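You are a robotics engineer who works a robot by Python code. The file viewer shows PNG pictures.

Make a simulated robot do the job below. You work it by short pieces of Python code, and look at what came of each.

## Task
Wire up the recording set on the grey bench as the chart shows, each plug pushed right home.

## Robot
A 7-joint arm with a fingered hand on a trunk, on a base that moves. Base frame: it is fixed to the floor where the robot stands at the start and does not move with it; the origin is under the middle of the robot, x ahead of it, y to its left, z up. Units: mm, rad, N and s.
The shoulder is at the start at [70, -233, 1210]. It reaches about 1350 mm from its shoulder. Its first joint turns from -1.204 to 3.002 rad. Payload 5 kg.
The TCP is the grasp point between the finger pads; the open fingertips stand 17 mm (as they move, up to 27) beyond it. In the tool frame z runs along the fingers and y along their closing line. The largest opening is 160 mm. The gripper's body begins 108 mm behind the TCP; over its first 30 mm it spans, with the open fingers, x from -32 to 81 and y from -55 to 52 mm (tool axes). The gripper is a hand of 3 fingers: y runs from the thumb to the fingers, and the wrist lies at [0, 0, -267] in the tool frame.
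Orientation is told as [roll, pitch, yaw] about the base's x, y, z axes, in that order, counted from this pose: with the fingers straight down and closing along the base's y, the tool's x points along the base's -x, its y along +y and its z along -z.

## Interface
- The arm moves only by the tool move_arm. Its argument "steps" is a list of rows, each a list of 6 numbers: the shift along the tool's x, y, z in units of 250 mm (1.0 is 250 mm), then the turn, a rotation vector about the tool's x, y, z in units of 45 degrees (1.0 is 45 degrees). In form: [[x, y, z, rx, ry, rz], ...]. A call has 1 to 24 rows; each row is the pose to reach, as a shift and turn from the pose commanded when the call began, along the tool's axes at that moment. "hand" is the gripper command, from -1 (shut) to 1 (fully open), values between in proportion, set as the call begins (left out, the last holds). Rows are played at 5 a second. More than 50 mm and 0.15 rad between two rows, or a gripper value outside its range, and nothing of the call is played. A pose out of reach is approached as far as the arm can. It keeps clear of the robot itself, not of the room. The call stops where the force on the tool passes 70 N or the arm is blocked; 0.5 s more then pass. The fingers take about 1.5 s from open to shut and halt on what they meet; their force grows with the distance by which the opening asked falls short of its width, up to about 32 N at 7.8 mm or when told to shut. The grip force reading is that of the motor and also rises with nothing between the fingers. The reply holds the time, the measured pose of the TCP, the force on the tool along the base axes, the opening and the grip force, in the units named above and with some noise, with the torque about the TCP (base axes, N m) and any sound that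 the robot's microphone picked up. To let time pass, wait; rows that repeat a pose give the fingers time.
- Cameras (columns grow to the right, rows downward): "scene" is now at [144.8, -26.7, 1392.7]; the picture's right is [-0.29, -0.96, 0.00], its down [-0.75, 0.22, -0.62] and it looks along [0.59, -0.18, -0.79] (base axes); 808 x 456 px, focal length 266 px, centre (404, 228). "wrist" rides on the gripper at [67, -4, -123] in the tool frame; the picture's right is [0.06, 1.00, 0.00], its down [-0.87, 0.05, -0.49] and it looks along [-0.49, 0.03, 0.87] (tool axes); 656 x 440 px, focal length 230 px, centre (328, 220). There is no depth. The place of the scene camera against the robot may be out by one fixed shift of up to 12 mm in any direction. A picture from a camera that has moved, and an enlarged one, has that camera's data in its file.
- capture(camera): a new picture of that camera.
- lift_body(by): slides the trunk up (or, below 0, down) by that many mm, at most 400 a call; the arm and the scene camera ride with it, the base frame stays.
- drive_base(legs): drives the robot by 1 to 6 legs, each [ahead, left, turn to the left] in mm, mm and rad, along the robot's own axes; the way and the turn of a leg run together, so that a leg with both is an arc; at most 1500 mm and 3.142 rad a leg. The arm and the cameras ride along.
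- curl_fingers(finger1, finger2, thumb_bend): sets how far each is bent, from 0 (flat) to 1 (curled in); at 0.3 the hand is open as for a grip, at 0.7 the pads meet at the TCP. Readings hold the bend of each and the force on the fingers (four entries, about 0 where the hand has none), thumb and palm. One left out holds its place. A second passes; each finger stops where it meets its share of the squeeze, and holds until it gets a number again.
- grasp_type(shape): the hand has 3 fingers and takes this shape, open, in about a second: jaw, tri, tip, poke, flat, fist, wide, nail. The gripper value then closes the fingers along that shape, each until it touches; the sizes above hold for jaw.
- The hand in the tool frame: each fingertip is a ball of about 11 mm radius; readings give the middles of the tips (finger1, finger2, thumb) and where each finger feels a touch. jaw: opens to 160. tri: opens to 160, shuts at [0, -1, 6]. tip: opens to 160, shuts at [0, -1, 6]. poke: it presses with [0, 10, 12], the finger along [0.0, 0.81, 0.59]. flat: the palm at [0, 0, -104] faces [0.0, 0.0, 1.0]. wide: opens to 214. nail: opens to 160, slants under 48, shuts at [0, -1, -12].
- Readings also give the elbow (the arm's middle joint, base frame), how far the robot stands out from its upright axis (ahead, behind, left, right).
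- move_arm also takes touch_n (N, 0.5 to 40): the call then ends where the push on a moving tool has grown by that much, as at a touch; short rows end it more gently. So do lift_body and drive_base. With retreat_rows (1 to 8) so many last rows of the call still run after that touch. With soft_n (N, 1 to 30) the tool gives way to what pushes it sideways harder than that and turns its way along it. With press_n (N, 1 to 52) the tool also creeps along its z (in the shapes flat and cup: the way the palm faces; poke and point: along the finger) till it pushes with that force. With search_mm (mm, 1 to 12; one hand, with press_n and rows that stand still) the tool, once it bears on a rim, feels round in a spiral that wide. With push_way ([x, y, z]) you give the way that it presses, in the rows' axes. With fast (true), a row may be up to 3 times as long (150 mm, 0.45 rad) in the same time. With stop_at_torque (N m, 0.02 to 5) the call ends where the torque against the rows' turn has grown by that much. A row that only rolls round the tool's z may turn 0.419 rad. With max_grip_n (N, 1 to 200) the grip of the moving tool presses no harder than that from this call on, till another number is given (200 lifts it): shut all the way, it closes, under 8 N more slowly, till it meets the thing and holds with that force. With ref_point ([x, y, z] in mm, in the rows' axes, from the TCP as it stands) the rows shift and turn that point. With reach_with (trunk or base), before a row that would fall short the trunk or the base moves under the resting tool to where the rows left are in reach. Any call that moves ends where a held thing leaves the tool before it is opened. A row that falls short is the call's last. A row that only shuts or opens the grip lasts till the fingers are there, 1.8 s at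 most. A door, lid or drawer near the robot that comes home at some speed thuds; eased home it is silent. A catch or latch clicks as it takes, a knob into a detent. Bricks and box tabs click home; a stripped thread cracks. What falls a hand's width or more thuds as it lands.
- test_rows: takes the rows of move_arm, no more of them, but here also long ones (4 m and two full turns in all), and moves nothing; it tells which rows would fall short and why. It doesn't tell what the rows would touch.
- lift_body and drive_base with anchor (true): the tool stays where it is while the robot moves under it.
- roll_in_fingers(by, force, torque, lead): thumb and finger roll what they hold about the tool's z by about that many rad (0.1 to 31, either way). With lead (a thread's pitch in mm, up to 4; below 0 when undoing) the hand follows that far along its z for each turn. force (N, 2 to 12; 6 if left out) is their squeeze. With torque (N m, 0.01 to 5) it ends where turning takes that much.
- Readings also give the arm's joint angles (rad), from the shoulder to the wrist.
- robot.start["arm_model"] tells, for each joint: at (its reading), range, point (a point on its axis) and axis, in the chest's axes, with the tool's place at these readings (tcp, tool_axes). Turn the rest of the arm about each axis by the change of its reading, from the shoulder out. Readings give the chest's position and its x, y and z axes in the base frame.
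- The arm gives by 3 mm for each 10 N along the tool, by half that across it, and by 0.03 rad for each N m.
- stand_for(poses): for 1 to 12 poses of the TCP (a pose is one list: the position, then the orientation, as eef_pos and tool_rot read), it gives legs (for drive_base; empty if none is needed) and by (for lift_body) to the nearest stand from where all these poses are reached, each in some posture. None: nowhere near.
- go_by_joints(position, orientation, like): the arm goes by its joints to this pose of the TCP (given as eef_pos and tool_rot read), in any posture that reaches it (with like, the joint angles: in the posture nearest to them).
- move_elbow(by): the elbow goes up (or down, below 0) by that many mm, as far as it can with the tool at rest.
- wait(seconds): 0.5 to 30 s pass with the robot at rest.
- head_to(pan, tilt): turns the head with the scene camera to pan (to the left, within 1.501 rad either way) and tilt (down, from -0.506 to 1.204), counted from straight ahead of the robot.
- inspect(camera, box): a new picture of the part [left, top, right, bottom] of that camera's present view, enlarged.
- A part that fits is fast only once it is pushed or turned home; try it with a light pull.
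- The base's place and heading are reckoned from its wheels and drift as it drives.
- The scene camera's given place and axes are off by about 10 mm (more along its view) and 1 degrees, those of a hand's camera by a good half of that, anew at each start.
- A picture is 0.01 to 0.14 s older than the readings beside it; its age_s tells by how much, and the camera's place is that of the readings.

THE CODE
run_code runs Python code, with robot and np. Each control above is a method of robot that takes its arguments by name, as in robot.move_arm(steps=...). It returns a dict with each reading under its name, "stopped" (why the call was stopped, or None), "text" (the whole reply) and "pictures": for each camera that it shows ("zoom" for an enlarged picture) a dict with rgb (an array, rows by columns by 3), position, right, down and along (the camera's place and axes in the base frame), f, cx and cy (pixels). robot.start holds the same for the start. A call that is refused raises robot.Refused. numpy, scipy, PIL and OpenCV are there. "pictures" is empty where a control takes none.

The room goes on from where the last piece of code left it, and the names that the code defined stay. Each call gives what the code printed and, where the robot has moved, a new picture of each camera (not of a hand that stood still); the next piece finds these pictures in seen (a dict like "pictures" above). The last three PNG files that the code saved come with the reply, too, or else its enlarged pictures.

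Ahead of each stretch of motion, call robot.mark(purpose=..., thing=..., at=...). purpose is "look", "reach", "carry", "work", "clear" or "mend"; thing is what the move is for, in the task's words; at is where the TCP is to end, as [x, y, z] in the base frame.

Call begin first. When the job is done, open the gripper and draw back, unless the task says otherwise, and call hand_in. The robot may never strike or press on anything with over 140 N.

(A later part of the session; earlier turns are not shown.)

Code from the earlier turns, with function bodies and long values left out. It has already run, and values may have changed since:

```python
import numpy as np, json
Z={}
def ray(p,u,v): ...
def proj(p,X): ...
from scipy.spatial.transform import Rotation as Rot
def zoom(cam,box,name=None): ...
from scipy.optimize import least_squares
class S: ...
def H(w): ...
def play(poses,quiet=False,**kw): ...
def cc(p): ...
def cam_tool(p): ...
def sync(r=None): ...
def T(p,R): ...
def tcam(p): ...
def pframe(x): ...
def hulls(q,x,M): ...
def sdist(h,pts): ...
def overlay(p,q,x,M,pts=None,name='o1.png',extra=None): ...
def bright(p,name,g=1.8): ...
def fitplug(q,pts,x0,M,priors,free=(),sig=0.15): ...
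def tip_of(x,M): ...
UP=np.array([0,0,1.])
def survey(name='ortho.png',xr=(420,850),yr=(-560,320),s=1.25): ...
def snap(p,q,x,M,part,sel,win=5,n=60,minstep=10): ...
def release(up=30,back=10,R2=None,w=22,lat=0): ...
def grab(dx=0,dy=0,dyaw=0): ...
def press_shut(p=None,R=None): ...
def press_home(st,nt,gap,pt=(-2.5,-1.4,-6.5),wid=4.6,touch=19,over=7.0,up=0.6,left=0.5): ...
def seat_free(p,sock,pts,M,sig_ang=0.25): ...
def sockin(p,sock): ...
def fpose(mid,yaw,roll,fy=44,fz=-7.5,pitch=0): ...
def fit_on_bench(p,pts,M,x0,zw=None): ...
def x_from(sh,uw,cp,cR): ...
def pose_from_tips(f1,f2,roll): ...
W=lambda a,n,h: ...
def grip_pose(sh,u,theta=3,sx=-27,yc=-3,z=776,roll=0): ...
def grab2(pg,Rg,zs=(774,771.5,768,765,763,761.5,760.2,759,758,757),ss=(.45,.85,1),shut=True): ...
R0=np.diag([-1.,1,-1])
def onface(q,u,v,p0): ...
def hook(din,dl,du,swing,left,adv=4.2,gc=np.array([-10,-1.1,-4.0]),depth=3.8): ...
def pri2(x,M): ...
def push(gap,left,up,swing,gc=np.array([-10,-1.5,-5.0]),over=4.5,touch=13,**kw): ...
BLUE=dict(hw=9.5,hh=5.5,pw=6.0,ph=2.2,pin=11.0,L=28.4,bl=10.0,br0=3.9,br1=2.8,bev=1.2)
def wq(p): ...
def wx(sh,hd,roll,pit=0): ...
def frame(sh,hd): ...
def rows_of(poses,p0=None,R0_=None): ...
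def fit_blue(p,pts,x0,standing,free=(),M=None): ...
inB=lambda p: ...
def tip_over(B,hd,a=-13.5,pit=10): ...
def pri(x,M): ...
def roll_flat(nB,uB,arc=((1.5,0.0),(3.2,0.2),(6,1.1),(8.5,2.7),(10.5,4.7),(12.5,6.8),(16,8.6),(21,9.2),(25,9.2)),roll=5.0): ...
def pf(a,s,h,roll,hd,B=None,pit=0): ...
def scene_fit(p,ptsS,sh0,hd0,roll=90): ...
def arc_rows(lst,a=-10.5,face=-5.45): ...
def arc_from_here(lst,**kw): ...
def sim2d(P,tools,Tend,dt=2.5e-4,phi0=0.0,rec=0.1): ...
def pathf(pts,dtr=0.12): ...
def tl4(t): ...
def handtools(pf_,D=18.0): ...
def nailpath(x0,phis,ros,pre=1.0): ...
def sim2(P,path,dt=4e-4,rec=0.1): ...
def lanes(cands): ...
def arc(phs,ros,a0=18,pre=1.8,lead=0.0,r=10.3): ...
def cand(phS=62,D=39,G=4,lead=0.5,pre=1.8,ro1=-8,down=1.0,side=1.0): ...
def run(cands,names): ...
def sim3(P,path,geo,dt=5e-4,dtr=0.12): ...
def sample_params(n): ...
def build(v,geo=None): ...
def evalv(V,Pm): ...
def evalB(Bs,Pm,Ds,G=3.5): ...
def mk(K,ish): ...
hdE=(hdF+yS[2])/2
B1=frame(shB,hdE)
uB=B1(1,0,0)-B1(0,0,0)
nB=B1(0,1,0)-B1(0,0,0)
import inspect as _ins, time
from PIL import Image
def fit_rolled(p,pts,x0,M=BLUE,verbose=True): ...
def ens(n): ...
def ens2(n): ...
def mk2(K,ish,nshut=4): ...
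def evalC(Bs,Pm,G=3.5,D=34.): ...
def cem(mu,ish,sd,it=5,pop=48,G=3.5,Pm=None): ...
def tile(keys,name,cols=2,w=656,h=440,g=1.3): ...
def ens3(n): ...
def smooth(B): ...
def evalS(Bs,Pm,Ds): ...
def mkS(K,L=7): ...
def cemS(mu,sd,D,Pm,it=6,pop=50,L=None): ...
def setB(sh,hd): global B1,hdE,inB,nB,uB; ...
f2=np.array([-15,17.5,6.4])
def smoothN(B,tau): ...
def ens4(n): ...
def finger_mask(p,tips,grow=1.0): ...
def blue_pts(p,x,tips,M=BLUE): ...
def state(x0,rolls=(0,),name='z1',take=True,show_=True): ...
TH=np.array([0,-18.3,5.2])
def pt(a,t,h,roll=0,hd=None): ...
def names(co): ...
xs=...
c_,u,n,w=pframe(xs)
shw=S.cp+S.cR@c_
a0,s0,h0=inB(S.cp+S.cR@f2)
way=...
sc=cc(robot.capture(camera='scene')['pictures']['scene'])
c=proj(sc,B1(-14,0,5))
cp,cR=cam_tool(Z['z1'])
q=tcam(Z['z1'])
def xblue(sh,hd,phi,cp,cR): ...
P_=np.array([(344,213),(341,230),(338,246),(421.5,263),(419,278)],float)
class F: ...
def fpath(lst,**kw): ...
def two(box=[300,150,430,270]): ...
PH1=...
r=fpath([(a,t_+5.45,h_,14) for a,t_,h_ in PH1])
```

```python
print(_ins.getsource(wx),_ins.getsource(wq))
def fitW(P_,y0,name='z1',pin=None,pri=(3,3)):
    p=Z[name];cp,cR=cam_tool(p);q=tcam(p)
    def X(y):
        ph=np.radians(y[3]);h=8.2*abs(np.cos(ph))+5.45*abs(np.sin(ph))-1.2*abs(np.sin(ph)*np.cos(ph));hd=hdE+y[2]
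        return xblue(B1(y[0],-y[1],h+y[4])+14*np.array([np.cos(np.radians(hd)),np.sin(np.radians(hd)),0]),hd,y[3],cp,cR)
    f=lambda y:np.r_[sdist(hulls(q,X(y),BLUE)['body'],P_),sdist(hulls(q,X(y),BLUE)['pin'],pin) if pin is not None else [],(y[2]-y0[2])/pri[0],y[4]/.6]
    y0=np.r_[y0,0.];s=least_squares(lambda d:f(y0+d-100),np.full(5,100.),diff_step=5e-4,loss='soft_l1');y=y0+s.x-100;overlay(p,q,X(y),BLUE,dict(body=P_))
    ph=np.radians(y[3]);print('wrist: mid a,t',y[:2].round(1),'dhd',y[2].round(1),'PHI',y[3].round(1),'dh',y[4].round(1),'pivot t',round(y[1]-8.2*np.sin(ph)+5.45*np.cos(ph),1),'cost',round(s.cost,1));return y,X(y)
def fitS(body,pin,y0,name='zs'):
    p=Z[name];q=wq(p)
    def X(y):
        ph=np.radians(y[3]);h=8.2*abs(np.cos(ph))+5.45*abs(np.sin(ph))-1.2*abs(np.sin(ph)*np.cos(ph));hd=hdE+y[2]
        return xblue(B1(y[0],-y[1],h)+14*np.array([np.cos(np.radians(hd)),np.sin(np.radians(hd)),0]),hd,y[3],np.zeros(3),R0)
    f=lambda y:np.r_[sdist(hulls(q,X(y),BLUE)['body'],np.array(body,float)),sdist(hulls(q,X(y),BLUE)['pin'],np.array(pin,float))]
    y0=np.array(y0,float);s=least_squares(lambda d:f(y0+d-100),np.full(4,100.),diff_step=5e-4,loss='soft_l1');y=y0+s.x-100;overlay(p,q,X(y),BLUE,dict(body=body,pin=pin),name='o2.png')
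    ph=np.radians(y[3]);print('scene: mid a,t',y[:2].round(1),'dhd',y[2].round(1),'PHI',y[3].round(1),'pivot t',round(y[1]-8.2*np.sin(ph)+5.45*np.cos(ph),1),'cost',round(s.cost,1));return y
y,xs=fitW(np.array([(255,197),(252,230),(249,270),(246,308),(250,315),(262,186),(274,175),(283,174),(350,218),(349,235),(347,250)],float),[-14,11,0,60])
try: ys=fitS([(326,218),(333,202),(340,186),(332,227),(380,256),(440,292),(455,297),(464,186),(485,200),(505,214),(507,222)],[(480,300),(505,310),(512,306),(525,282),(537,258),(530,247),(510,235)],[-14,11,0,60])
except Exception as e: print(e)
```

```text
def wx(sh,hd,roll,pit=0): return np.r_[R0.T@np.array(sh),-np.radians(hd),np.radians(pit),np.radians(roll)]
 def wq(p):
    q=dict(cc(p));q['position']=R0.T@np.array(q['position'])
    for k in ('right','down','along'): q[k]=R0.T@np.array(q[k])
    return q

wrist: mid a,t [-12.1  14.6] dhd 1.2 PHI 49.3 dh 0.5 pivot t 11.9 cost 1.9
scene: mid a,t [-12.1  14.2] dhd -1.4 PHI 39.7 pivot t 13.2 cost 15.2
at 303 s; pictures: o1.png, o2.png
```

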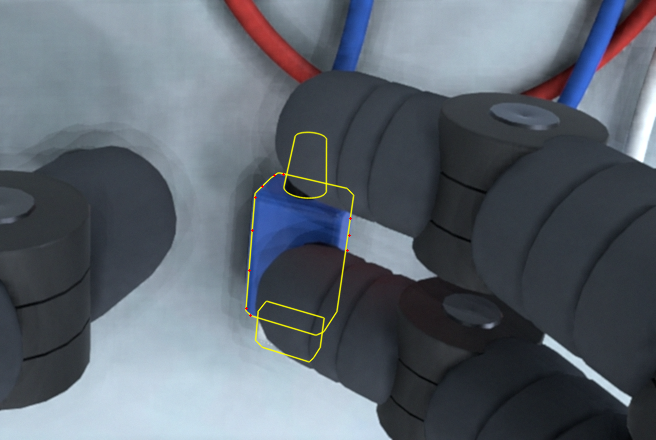

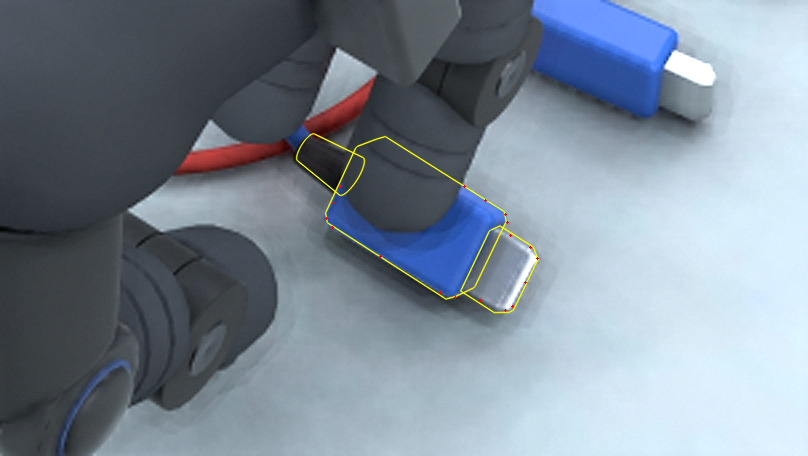

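```python
F.cur=np.array([-13.1,11.1,27.2,14.]);pv=11.9
r=fpath([(-13.1,pv+t_,h_,14) for t_,h_ in [(1.8,26.7),(4.3,26.0),(6.8,24.8),(9,23.0),(9.3,22.8),(9.3,22.8),(9.3,22.8)]])
two();y,xs=fitW(blue_pts(Z['z1'],xblue(B1(2,-20,5.5),hdE,88,*cam_tool(Z['z1'])),[(r['fingertips'][0],1,10.3),(r['fingertips'][1],1,10.3),(r['fingertips'][2],-1,11.2)]),[-12,20,0,88])
```

```text
None [0.0, 2.4, 0.0, 0.0, 0.1, 0.1] [None, [-8.4, 14.9, 17.6], None] w 15.1
f2 by camera [-14.2  19.7  24.8] cmd [-13.1  21.2  22.8  14. ]
wrist: mid a,t [-12.7  19.5] dhd -3.1 PHI 95.3 dh -0.0 pivot t 10.9 cost 24.7
at 305 s; pictures: scene, wrist, z1.png, zs.png, o1.png
```

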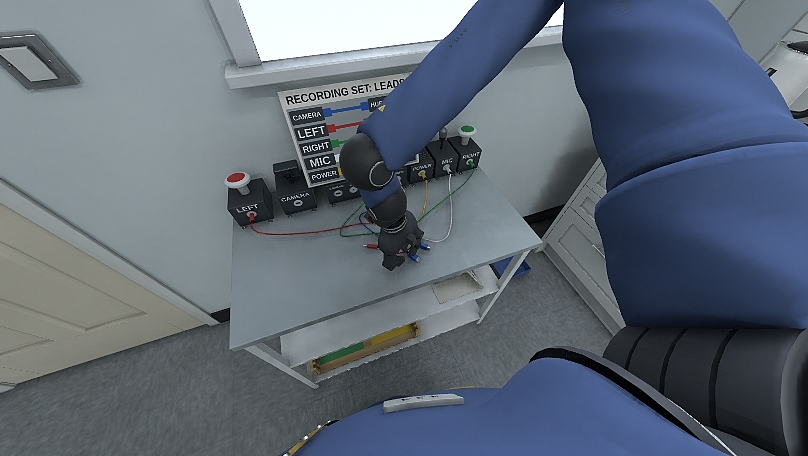

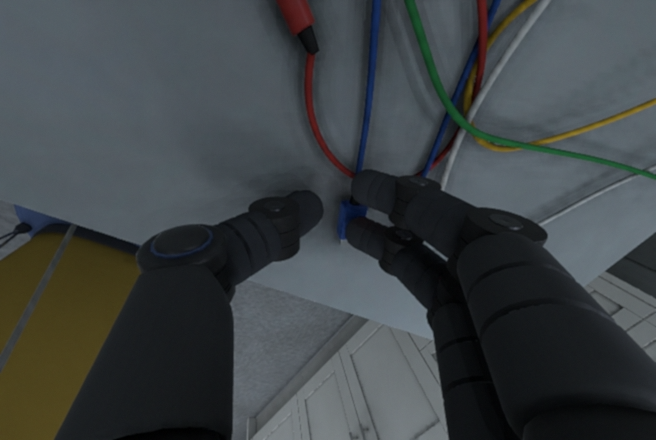

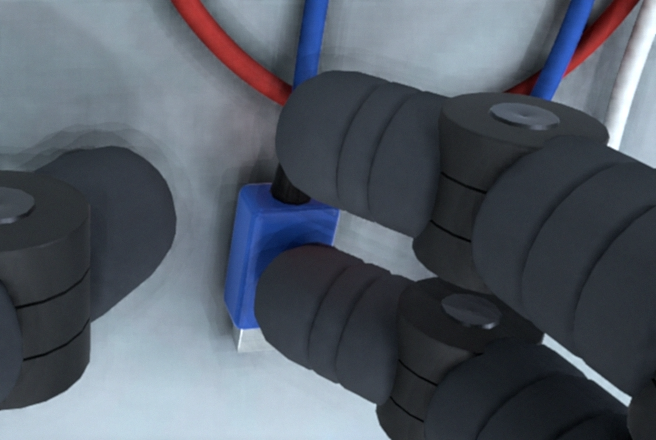

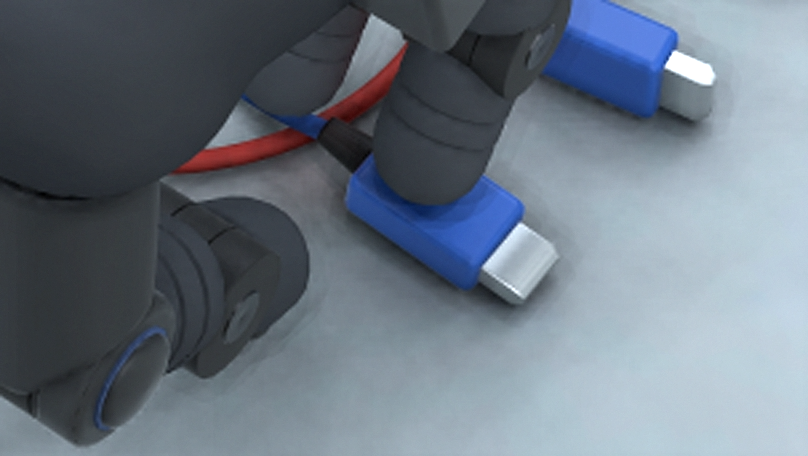

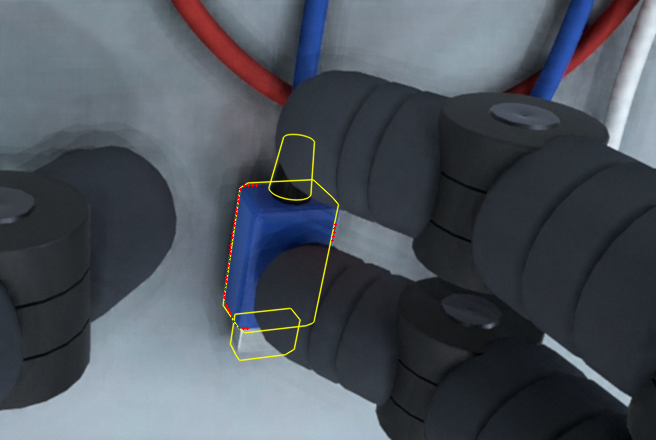

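```python
Zflat=(Z['z1'],Z['zs'])
robot.wait(seconds=5)
r=fpath([(-13.1,21.4,25,14),(-13.1,21.6,27.2,14)])
two()
```

```text
None [0.1, 0.1, 0.1, 0.0, 0.0, 0.0] None w 15.1
f2 by camera [-12.1  20.8  27. ] cmd [-13.1  21.6  27.2  14. ]
at 311 s; pictures: scene, wrist, z1.png, zs.png
```

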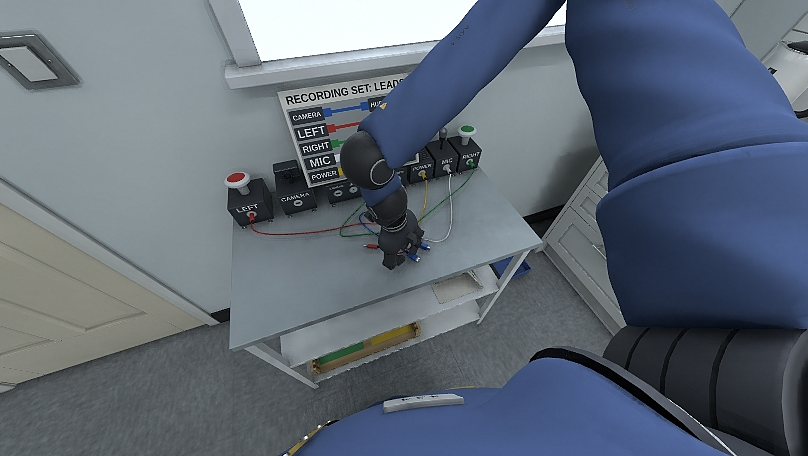

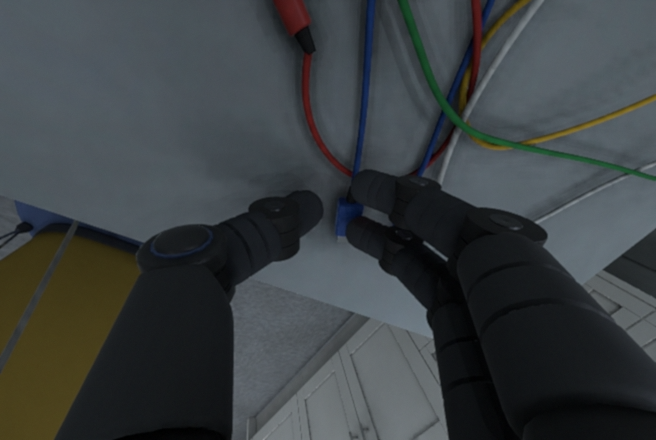

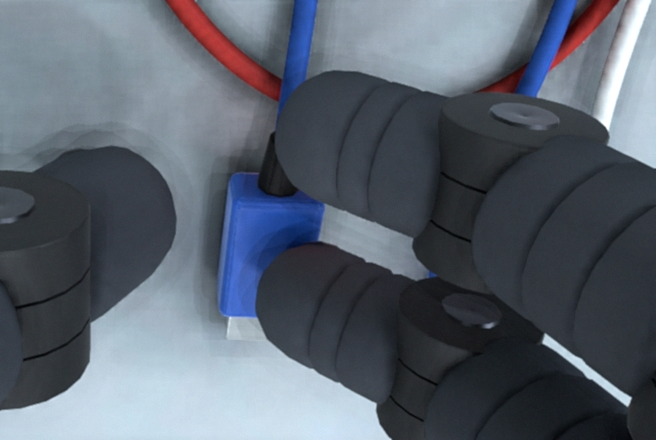

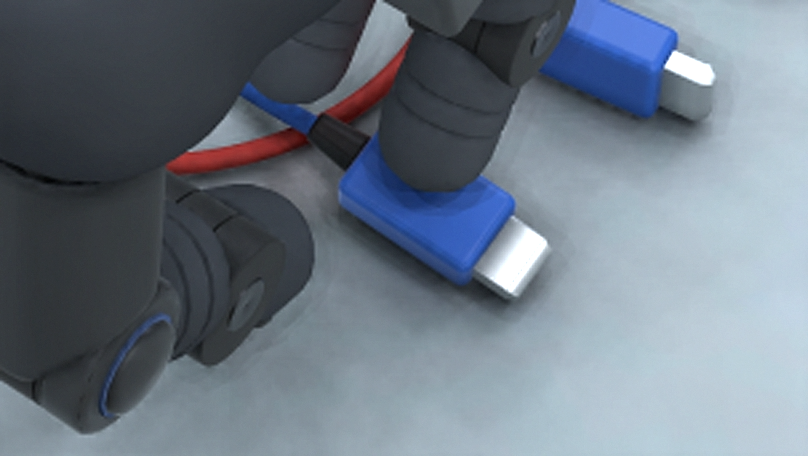

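```python
f2=np.array([-15,16.0,6.4]);TH=np.array([0,-16.8,5.2]);F.cur=np.array([-13.1,21.6-1.45,27.2-.36,14.])
robot.mark(purpose='work',thing='blue lead plug',at=[float(v) for v in S.p+uB*9-nB*16-UP*10])
r=fpath([(-11.5,21,26.4,14),(-9,21.8,26,14),(-6.5,22.5,25.6,14),(-4.4,23,25.2,14)],hand=H(11))
two();print(r['fingertips'])
tips=lambda r:[(r['fingertips'][0],1,10.3),(r['fingertips'][1],1,10.3),(r['fingertips'][2],-1,11.2)]
```

```text
None [0.0, 0.1, 0.0, 0.0, 0.0, 0.0] None w 9.9
f2 by camera [-4.1 21.8 25.2] cmd [-4.4 23.  25.2 14. ]
[[14.5, 15.6, 6.4], [-15.2, 16.0, 7.5], [0.0, -17.7, 4.5]]
at 312 s; pictures: scene, wrist, z1.png, zs.png
```

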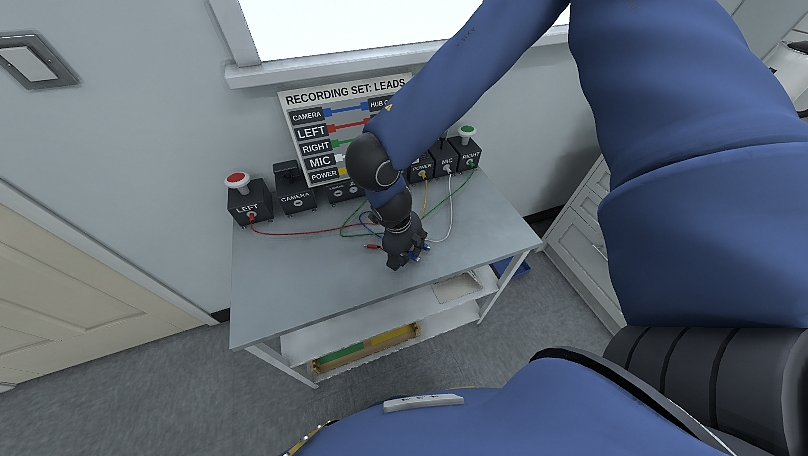

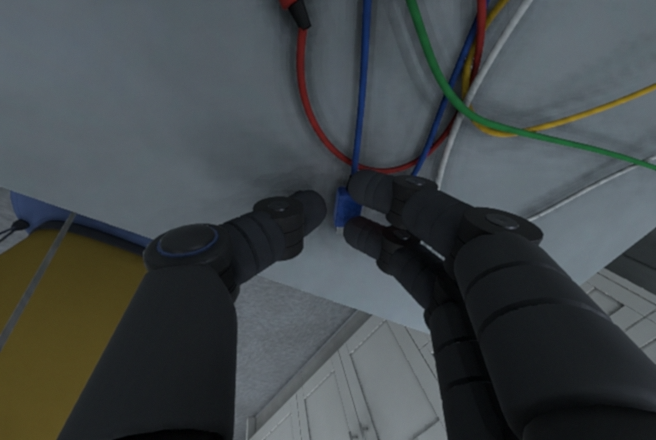

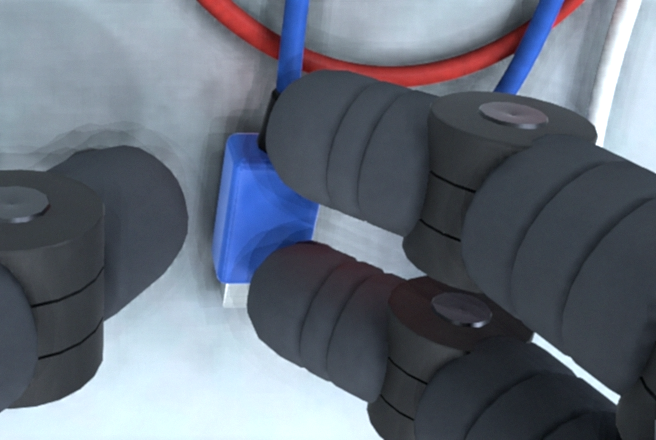

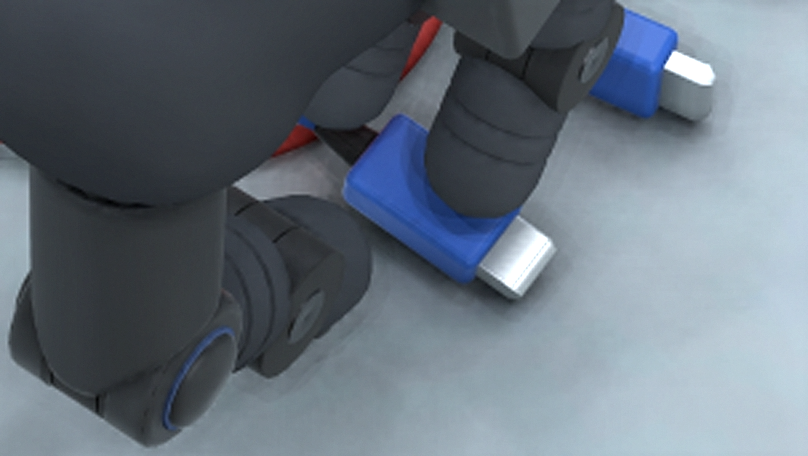

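```python
def fitball(P_,c0,r_,name='z1'):
    q=tcam(Z[name]);D_=np.array([ray(q,*e)[1] for e in P_]);o_=q['position']
    f=lambda y:np.r_[np.linalg.norm(np.cross(np.r_[c0[0],y[0],y[1]]-o_,D_),axis=1)-r_,(y[1]-c0[2])*.3]
    s=least_squares(f,[c0[1],c0[2]]);return np.r_[c0[0],s.x].round(1),round(s.cost,2)
print(fitball([(247,295),(253,272),(275,250),(305,241),(252,322),(272,346)],f2,10.3),fitball([(266,135),(273,106),(297,80),(330,70),(275,165),(300,190)],f2*[-1,1,1],10.3),fitball([(188,215),(181,184),(160,157),(130,146),(182,245),(160,275)],TH,11.2))
y,xs=fitW(np.array([(228,138),(234,133),(255,133),(222,165),(218,210),(215,250),(215,268),(219,280),(228,283),(246,283),(318,210),(316,225),(314,238)],float),[-12,19,-2,82],pin=np.array([(223,290),(222,305),(235,307),(245,307)],float))
ys=fitS([(342,192),(350,175),(372,145),(398,115),(415,120),(427,130),(346,201),(400,238),(455,278),(466,282),(519,212)],[(490,284),(512,298),(520,296),(540,272),(555,248),(548,236),(530,223)],[-12,19,-2,82])
c_,u,n,w=pframe(xs);print('f2 rel shoulder a,s(n),w',[(round((f2-c_)@v,1)) for v in (u,n,w)],np.degrees(xs[3:]).round(1))
```

```text
(array([-15. ,  16. ,   7.1]), np.float64(0.07)) (array([15. , 16.5,  8.2]), np.float64(0.29)) (array([  0. , -16.5,   6.2]), np.float64(0.24))
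wrist: mid a,t [-12.2  20.5] dhd -2.4 PHI 89.8 dh -0.4 pivot t 12.3 cost 29.4
scene: mid a,t [-12.6  21.2] dhd -5.3 PHI 89.7 pivot t 13.1 cost 17.3
f2 rel shoulder a,s(n),w [np.float64(-5.9), np.float64(1.8), np.float64(20.1)] [  2.2  -0.6 -13.4]
at 312 s; pictures: o1.png, o2.png
```

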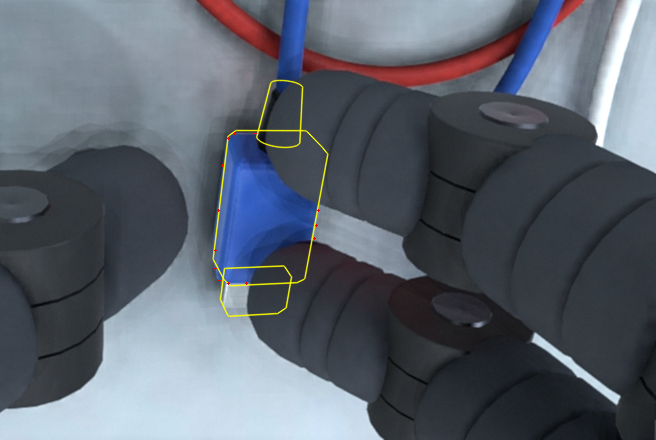

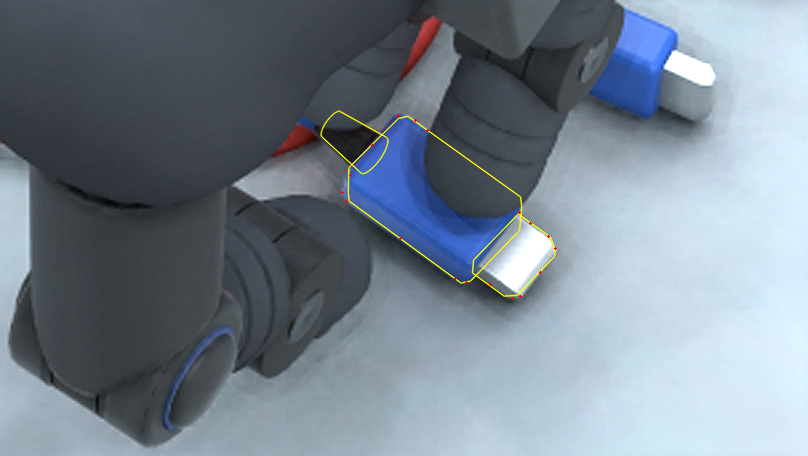

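```python
f2=np.array([-15,16.85,6.6]);TH=np.array([0,-17.4,5.4]);F.cur=np.array([-5.9,10.85,25.3,14.])
r=fpath([(-5.7,11.5,25.1,14),(-5.5,12.7,24.7,14),(-5.3,14.3,24.1,14),(-5.2,15.8,23.3,14),(-5.2,17.3,22.4,14),(-5.2,19,21.1,14),(-5.2,20.5,19.8,12.8),(-5.2,21.7,18.8,11.3)],hand=H(12.7))
two();print(r['fingertips'])
```

```text
None [0.1, 0.1, 0.0, 0.0, 0.0, 0.0] None w 11.8
f2 by camera [-3.7 33.1 19.2] cmd [-5.2 21.7 18.8 11.3]
[[14.8, 17.1, 6.7], [-14.7, 18.1, 6.0], [0.5, -17.9, 4.8]]
at 314 s; pictures: scene, wrist, z1.png, zs.png
```

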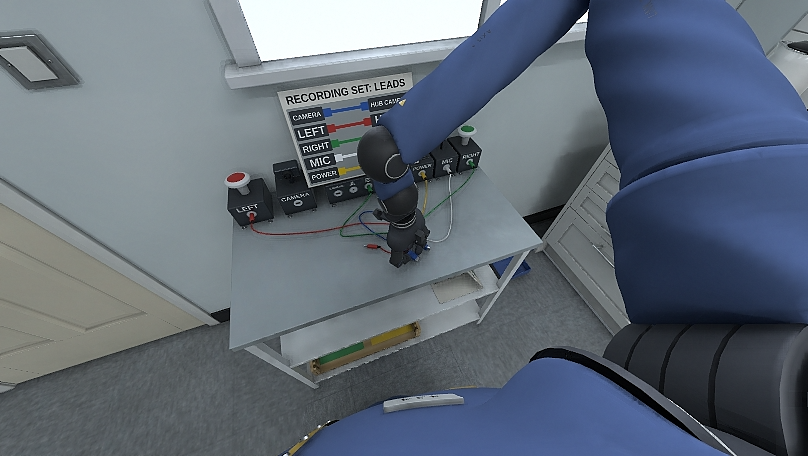

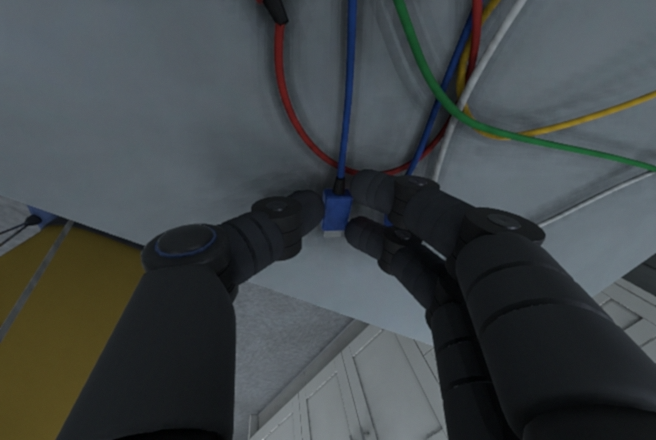

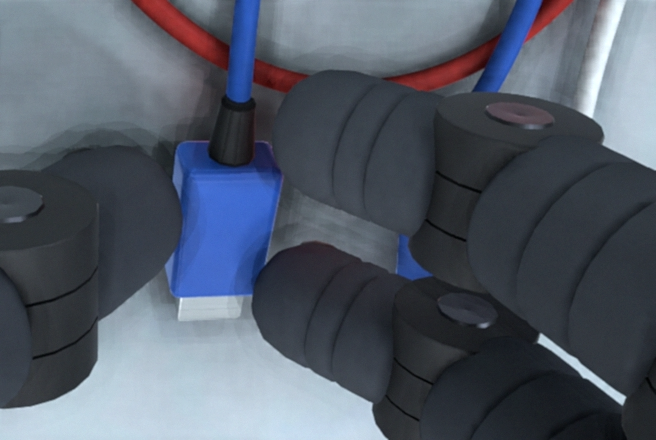

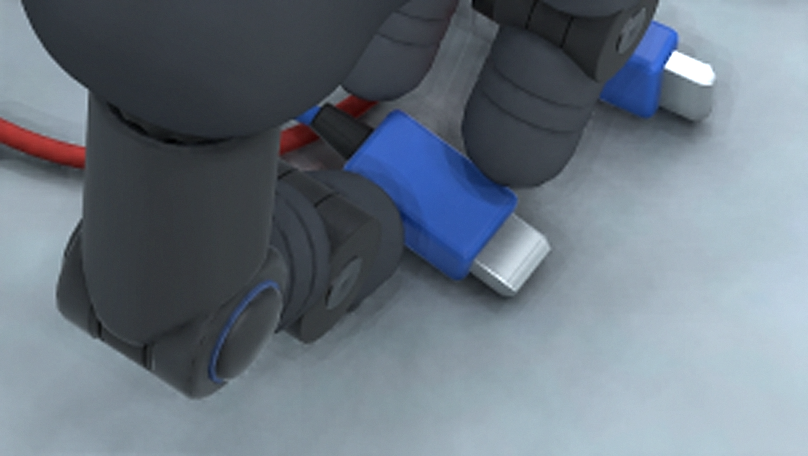

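```python
y,xs=fitW(np.array([(176,150),(182,142),(205,141),(260,142),(271,145),(282,173),(277,205),(270,245),(174,175),(166,275),(171,293),(200,297),(248,295)],float),[-12,19,-3,78],pin=np.array([(178,303),(178,319),(205,320),(240,317),(243,302)],float))
c_,u,n,w=pframe(xs)
for nm,v_ in (('f2',f2),('f1',f2*[-1,1,1]),('th',TH)): print(nm,'rel shoulder a,n,w',np.round([(v_-c_)@v for v in (u,n,w)],1),'world',(inB(S.cp+S.cR@v_)*[1,-1,1]).round(1))
print(np.degrees(xs[3:]).round(1))
```

```text
wrist: mid a,t [-13.   19.6] dhd -3.2 PHI 98.1 dh -1.8 pivot t 10.7 cost 31.6
f2 rel shoulder a,n,w [-5.5 11.7 16.3] world [-3.7 33.1 19.2]
f1 rel shoulder a,n,w [-35.5  10.2  16.1] world [-33.7  33.2  19.2]
th rel shoulder a,n,w [-18.7 -21.7   5.9] world [-18.9  -0.7  13.6]
[  2.9  -0.6 -19.5]
at 314 s; pictures: o1.png
```

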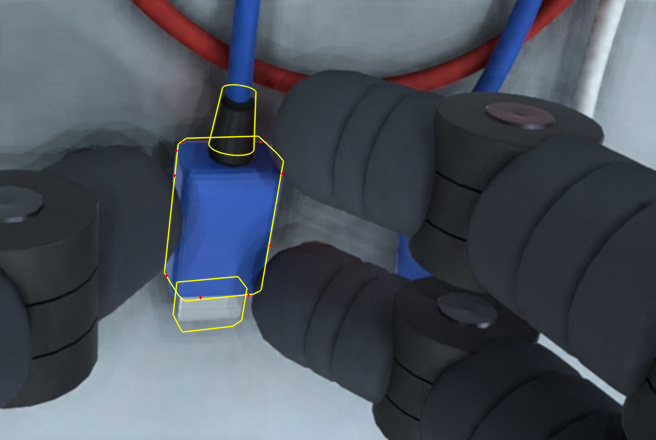

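```python
Image.fromarray(np.clip(Z['z1']['rgb'].astype(float)*2.0,0,255).astype(np.uint8)).crop((150,80,310,340)).resize((640,1040),Image.BICUBIC).save('c1.png')
zoom('wrist',[316,172,358,244],'z2');bright(Z['z2'],'z2.png',2.0);print(Z['z2']['rgb'].shape)
```

```text
(440, 656, 3)
at 314 s; pictures: c1.png, z2.png
```

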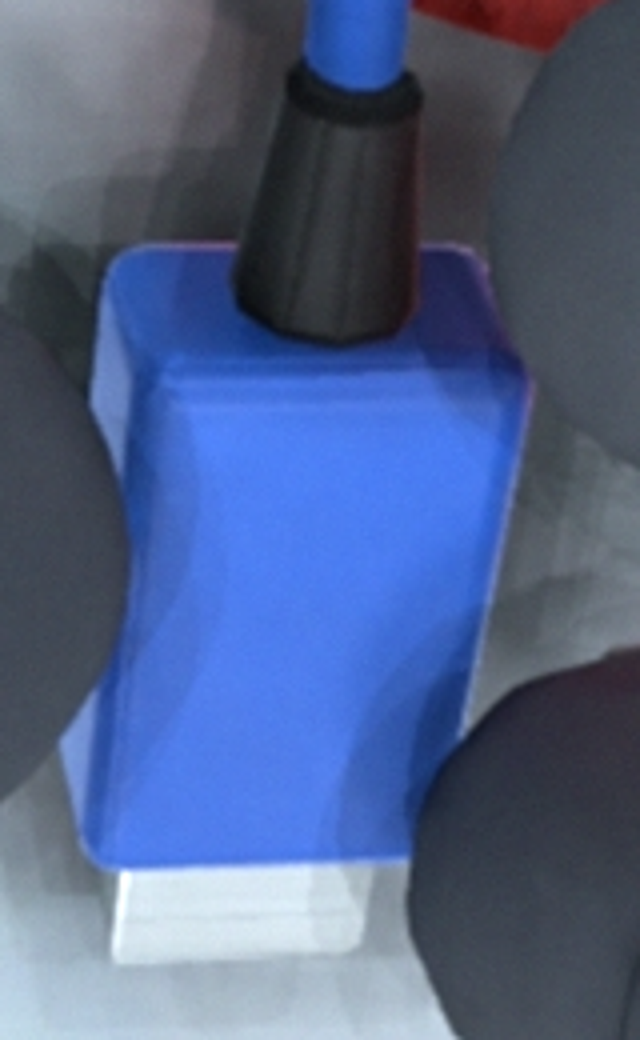

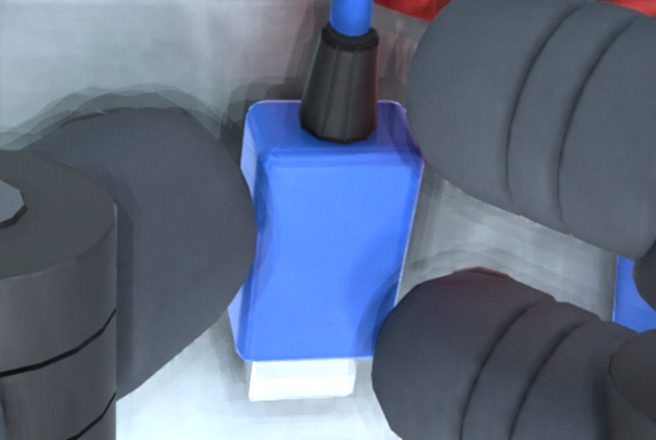

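```python
cv_=lambda L:np.array(L,float)/4+[150,80]
ptsC=dict(body=cv_([(135,245),(200,243),(440,243),(470,247),(487,265),(510,330),(530,375),(522,440),(500,560),(465,730),(405,862),(300,864),(150,867),(105,868),(85,855),(72,800),(58,745),(90,400),(97,330),(103,280),(113,255)]),
 pin=cv_([(118,875),(112,945),(114,963),(200,960),(330,953),(360,942),(368,900),(373,870)]),
 boot=cv_([(288,80),(305,65),(410,72),(424,100),(420,200),(418,290),(400,325),(340,345),(270,335),(235,295),(250,220),(270,140)]))
p_=Z['z1'];q=tcam(p_);cp,cR=cam_tool(p_)
def priB(x,M):
    c,u,n,w=pframe(x);a_,b_=abs((cR@n)[2]),abs((cR@w)[2]);zw=760+a_*M['hw']+b_*M['hh']-1.2*a_*b_
    return [((cp+cR@c)[2]-zw)/0.5,((cR@u)[2])/0.01]
for r0 in (-.2,0,.15):
    x_,M2,c=fitplug(q,ptsC,np.r_[-20.5,-1,17,.05,0,r0],BLUE,priB,free=('hw','hh','L','pin','bl','pw','br0','br1'))
    print(x_[:3].round(1),np.degrees(x_[3:]).round(1),round(c,1),{k:round(v,2) for k,v in M2.items()})
overlay(p_,q,x_,M2,ptsC);c_,u,n,w=pframe(x_)
for nm,v_ in (('f2',f2),('f1',f2*[-1,1,1]),('th',TH)): print(nm,'rel shoulder a,n,w',np.round([(v_-c_)@v for v in (u,n,w)],1))
print('mid',(inB(cp+cR@(c_-14*u))*[1,-1,1]).round(1),'tilt',np.degrees(np.arcsin((cR@n)[2])).round(1))
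```

```text
[-18.1  -0.2  16.8] [ 2.8  6.9 -9.9] 28.6 {'hw': np.float64(8.44), 'hh': np.float64(5.55), 'pw': np.float64(5.99), 'ph': 2.3, 'pin': np.float64(8.55), 'L': np.float64(27.23), 'bl': np.float64(9.53), 'br0': np.float64(3.88), 'br1': np.float64(2.72), 'bev': 1.2}
[-18.1  -0.2  16.8] [ 2.8  7.2 -9.9] 28.7 {'hw': np.float64(8.43), 'hh': np.float64(5.61), 'pw': np.float64(6.0), 'ph': 2.3, 'pin': np.float64(8.65), 'L': np.float64(27.19), 'bl': np.float64(9.56), 'br0': np.float64(3.85), 'br1': np.float64(2.73), 'bev': 1.2}
[-17.9  -0.3  16.6] [ 2.9  6.9 -9.6] 28.5 {'hw': np.float64(8.42), 'hh': np.float64(5.71), 'pw': np.float64(6.02), 'ph': 2.3, 'pin': np.float64(8.62), 'L': np.float64(26.97), 'bl': np.float64(9.59), 'br0': np.float64(3.84), 'br1': np.float64(2.73), 'bev': 1.2}
f2 rel shoulder a,n,w [-4.9 15.1 12.2]
f1 rel shoulder a,n,w [-34.7  14.2   8.4]
th rel shoulder a,n,w [-18.2 -19.3   6. ]
mid [-14.7  18.6   7.7] tilt 1.9
at 314 s; pictures: o1.png
```

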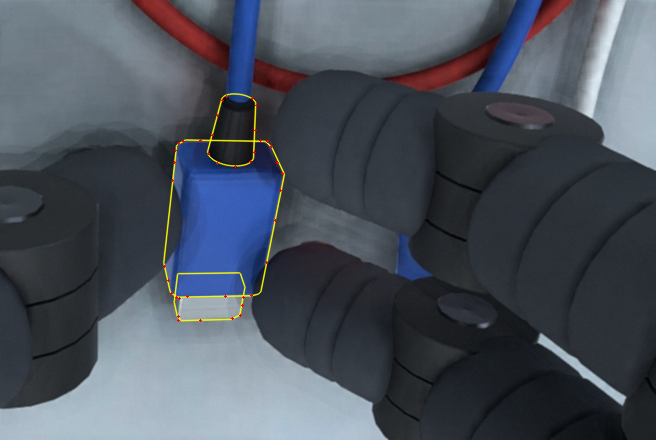

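```python
robot.mark(purpose='reach',thing='blue lead plug',at=[float(v) for v in S.p-nB*3-UP*3.5])
r=fpath([(-5.0,22.9,17.4,9),(-4.8,23.8,15.9,6.5),(-4.6,24.4,14.3,3.8),(-4.5,24.6,12.9,1.3),(-4.5,24.6,12.2,0.7)])
two();print(r['fingertips'])
zoom('wrist',[316,172,358,244],'z2');bright(Z['z2'],'z1.png',2.0)
```

```text
None [0.0, 0.5, 0.0, 0.0, 0.5, 0.1] [None, [-12.9, 7.5, 8.8], [-1.1, -8.3, 6.6]] w 12.0
f2 by camera [-3.  36.5 14.4] cmd [-4.5 24.6 12.2  0.7]
[[15.4, 17.1, 6.2], [-14.6, 16.8, 7.1], [-0.2, -19.1, 5.1]]
at 316 s; pictures: scene, wrist, zs.png, z2.png, z1.png
```

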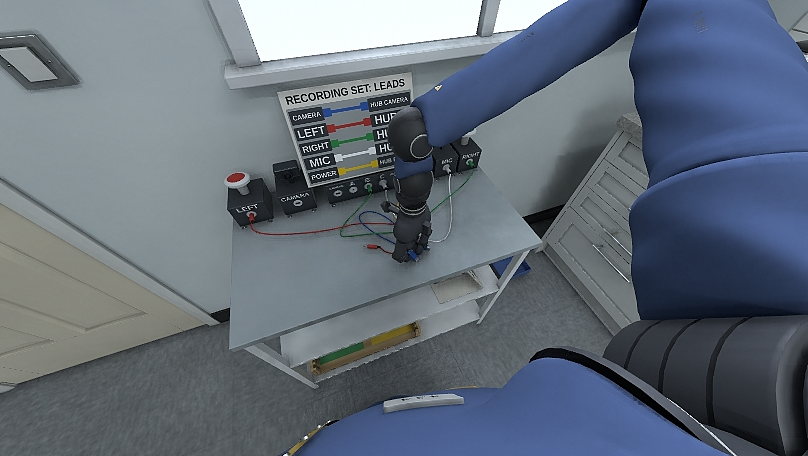

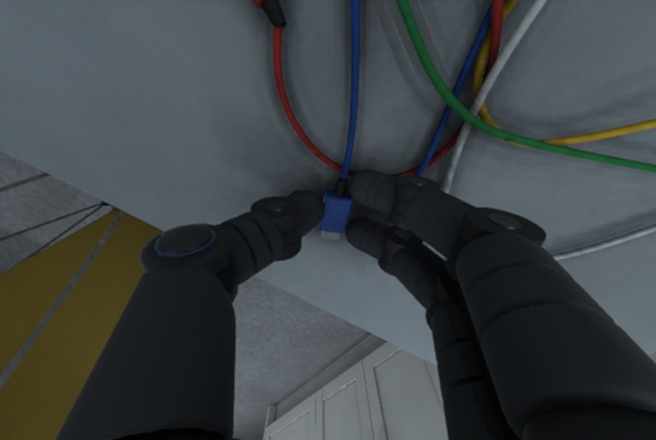

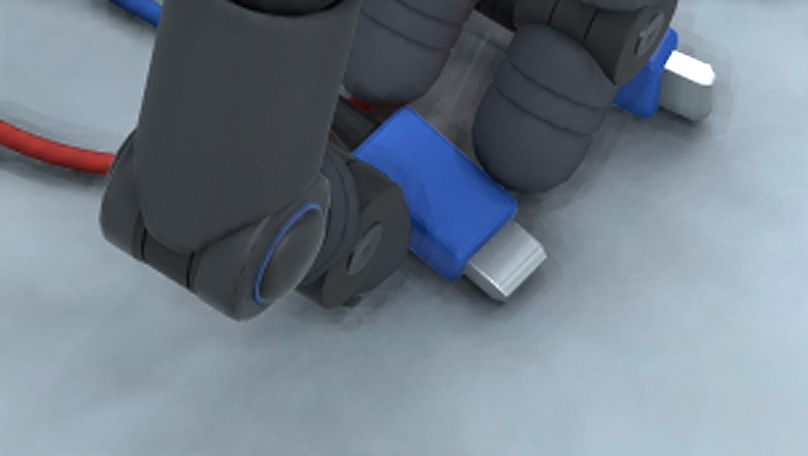

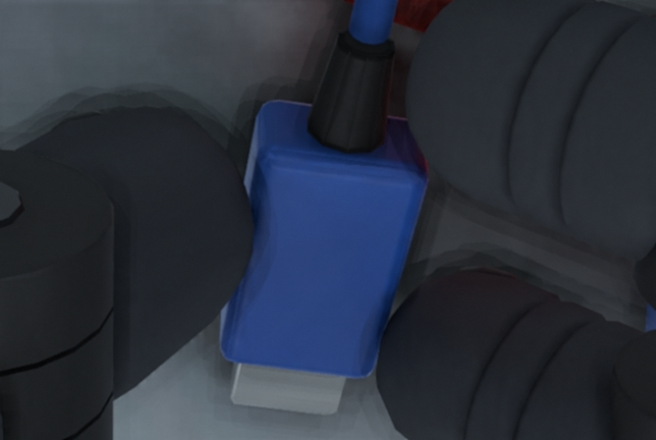

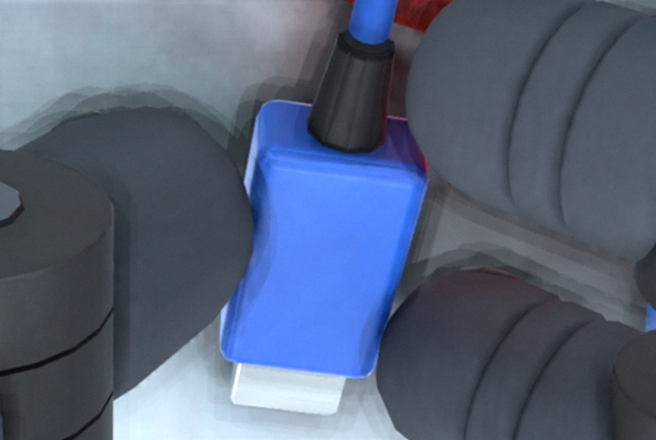

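```python
BLUE0=dict(BLUE);BLUE.update(hw=8.35,hh=5.5,L=27.5,pin=8.8,pw=6.05,bl=9.7,br0=3.87,br1=2.73)
p_=Z['z2'];q=tcam(p_);cp,cR=cam_tool(p_);x_=np.r_[-19.5,-1.5,14,.12,0.05,0]
ptsC=dict(body=np.array([(262,103),(275,100),(305,103),(395,117),(406,120),(420,152),(428,175),(422,205),(408,260),(392,315),(377,368),(368,377),(340,375),(280,367),(232,362),(223,355),(220,330),(222,318),(246,170),(251,140),(256,113)],float),
 pin=np.array([(234,372),(231,395),(233,405),(280,410),(330,415),(339,408),(345,385)],float),boot=np.array([(338,34),(392,44),(391,80),(387,125),(380,145),(350,153),(318,143),(308,128),(318,90),(328,60)],float))
def fitP(p_,ptsC,x0,zs=1.0,z0=None,show_=True):
    q=tcam(p_);cp,cR=cam_tool(p_)
    pri=(lambda x,M:[(x[2]-14*np.sin(x[4])-z0)/zs]) if z0 is not None else (lambda x,M:[0.])
    x,_,c=fitplug(q,ptsC,x0,BLUE,pri);sn={k:np.array(snap(p_,q,x,BLUE,k,[(0,0,1e4,1e4)],win=4,n=70)) for k in ptsC}
    for k in sn:
        d=np.min(np.linalg.norm(sn[k][:,None]-densify(ptsC[k])[None],axis=2),axis=1);sn[k]=sn[k][d<5]
    x,_,c=fitplug(q,sn,x,BLUE,pri);overlay(p_,q,x,BLUE,sn);c_,u,n,w=pframe(x)
    print('shoulder',x[:3].round(1),'angles',np.degrees(x[3:]).round(1),'cost',round(c,1),'n',sum(map(len,sn.values())),'world mid',(cp+cR@(c_-14*u)).round(1),'tilt',np.degrees(np.arcsin([(cR@u)[2],(cR@n)[2]])).round(1))
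    ft=S.last['fingertips']
    for nm,v_ in zip(('f1','f2','th'),ft): print('  ',nm,'a,n,w',np.round([(np.array(v_)-c_)@v for v in (u,n,w)],1))
    return x
def densify(P):
    P=np.array(P,float);out=[P]
    for a,b in zip(P[:-1],P[1:]):
        if np.linalg.norm(a-b)<70: out.append(a+np.outer(np.linspace(0,1,20),b-a))
    return np.vstack(out)
xs=fitP(p_,ptsC,x_)
```

```text
shoulder [-17.8  -1.4  14.1] angles [ 6.6  8.4 -2.1] cost 24.4 n 125 world mid [ 515.9 -174.4  768.7] tilt [-8.4 -1.1]
   f1 a,n,w [-35.8  14.4   3.2]
   f2 a,n,w [-6.2 17.5  6.8]
   th a,n,w [-16.6 -19.9   5.9]
at 316 s; pictures: o1.png
```

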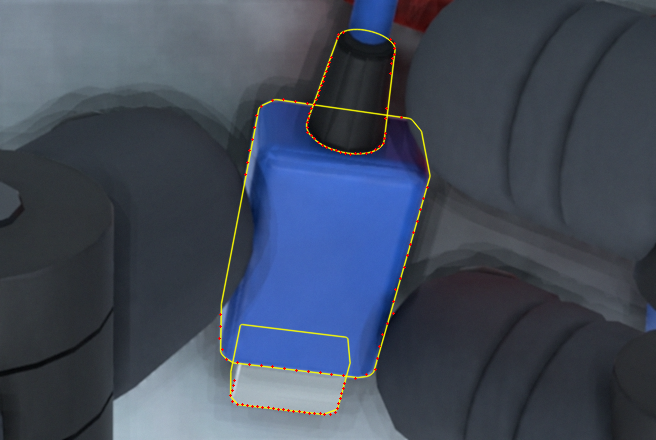

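```python
P0,Rp=S.p.copy(),S.R.copy()
robot.mark(purpose='carry',thing='blue lead plug',at=[float(v) for v in P0+UP*8])
r=play([(P0-UP*.5,Rp)]*5+[(P0+UP*2,Rp),(P0+UP*5,Rp),(P0+UP*8,Rp)],hand=-1,max_grip_n=5)
sync();zoom('wrist',[316,172,358,244],'z2');bright(Z['z2'],'z2.png',2.0)
```

```text
stopped: None
t=317.6; eef_pos=[520.0, -172.1, 788.5]; tool_rot=[0.017, 0.002, -2.489]; wrist_force=[0.4, -0.3, -0.8]; ft_torque=[-0.03, -0.02, -0.01]; width=11.6; gripper_force=3.7; finger forces=[1.8, 1.8, 0.0, 0.1, 3.5, 0.0]; fingertips=[[14.7, 14.3, 6.5], [-15.0, 15.7, 6.0], [-0.4, -18.0, 5.6]]; joint angles=[1.901, 0.642, -2.161, 2.37, -1.129, -0.094, -2.164]; elbow=[520.8, -543.0, 1341.9]
cmd [ 518.4 -172.8  789.1] [   0.61    0.27 -142.49] meas-cmd [ 1.6  0.7 -0.6] [-0.38 -0.1  -0.12]
EXTRA ['touch: [[12.0, 6.6, 8.0], [-14.1, 7.2, 9.9], [-1.0, -7.8, 7.0]]', "joints allow a turn about the tool's z of: [5.061, -0.873]"]
at 318 s; pictures: scene, wrist, z2.png
```

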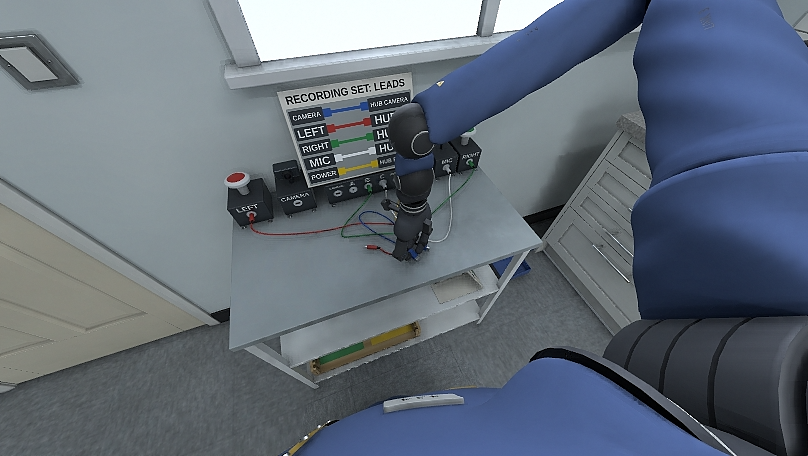

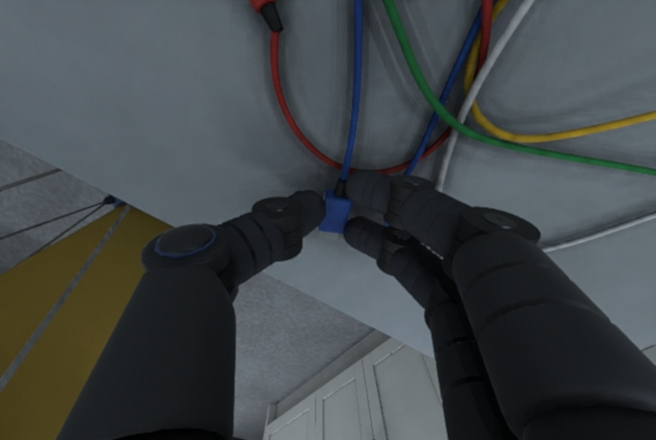

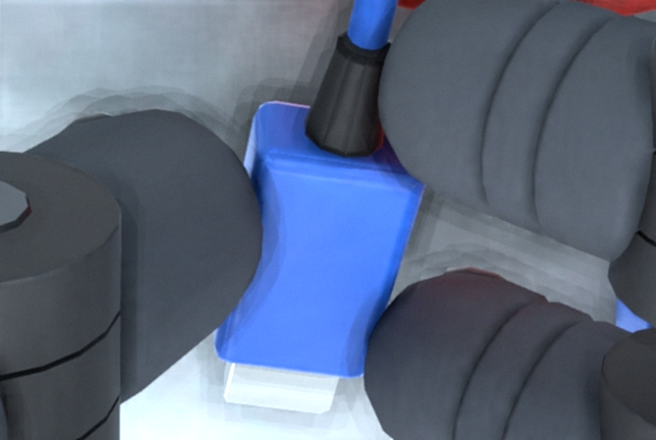

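```python
ptsC=dict(body=np.array([(262,104),(275,101),(303,106),(424,188),(418,215),(405,262),(392,298),(362,376),(340,374),(280,367),(228,361),(219,355),(216,335),(222,315),(246,165),(251,140),(256,113)],float),
 pin=np.array([(228,370),(224,395),(226,403),(270,408),(322,413),(331,405),(337,385)],float),boot=np.array([(337,36),(345,33),(327,62),(316,95),(305,130),(315,146),(345,156),(375,150)],float))
xs=fitP(Z['z2'],ptsC,xs)
sc=cc(robot.capture(camera='scene')['pictures']['scene']);c=proj(sc,S.cp+S.cR@xs[:3]);zoom('scene',[c[0]-18,c[1]-14,c[0]+14,c[1]+6],'zs');bright(Z['zs'],'zs.png',1.3)
survey(xr=(430,830),yr=(-400,300),s=1.8)
```

```text
shoulder [-17.9  -2.   14.3] angles [ 7.5  9.3 -2.7] cost 16.8 n 103 world mid [ 516.5 -175.2  775.7] tilt [-9.4 -1.7]
   f1 a,n,w [-35.2  11.8   2.8]
   f2 a,n,w [-6.4 16.8  8.2]
   th a,n,w [-16.4 -18.4   5.3]
at 318 s; pictures: o1.png, zs.png, ortho.png
```

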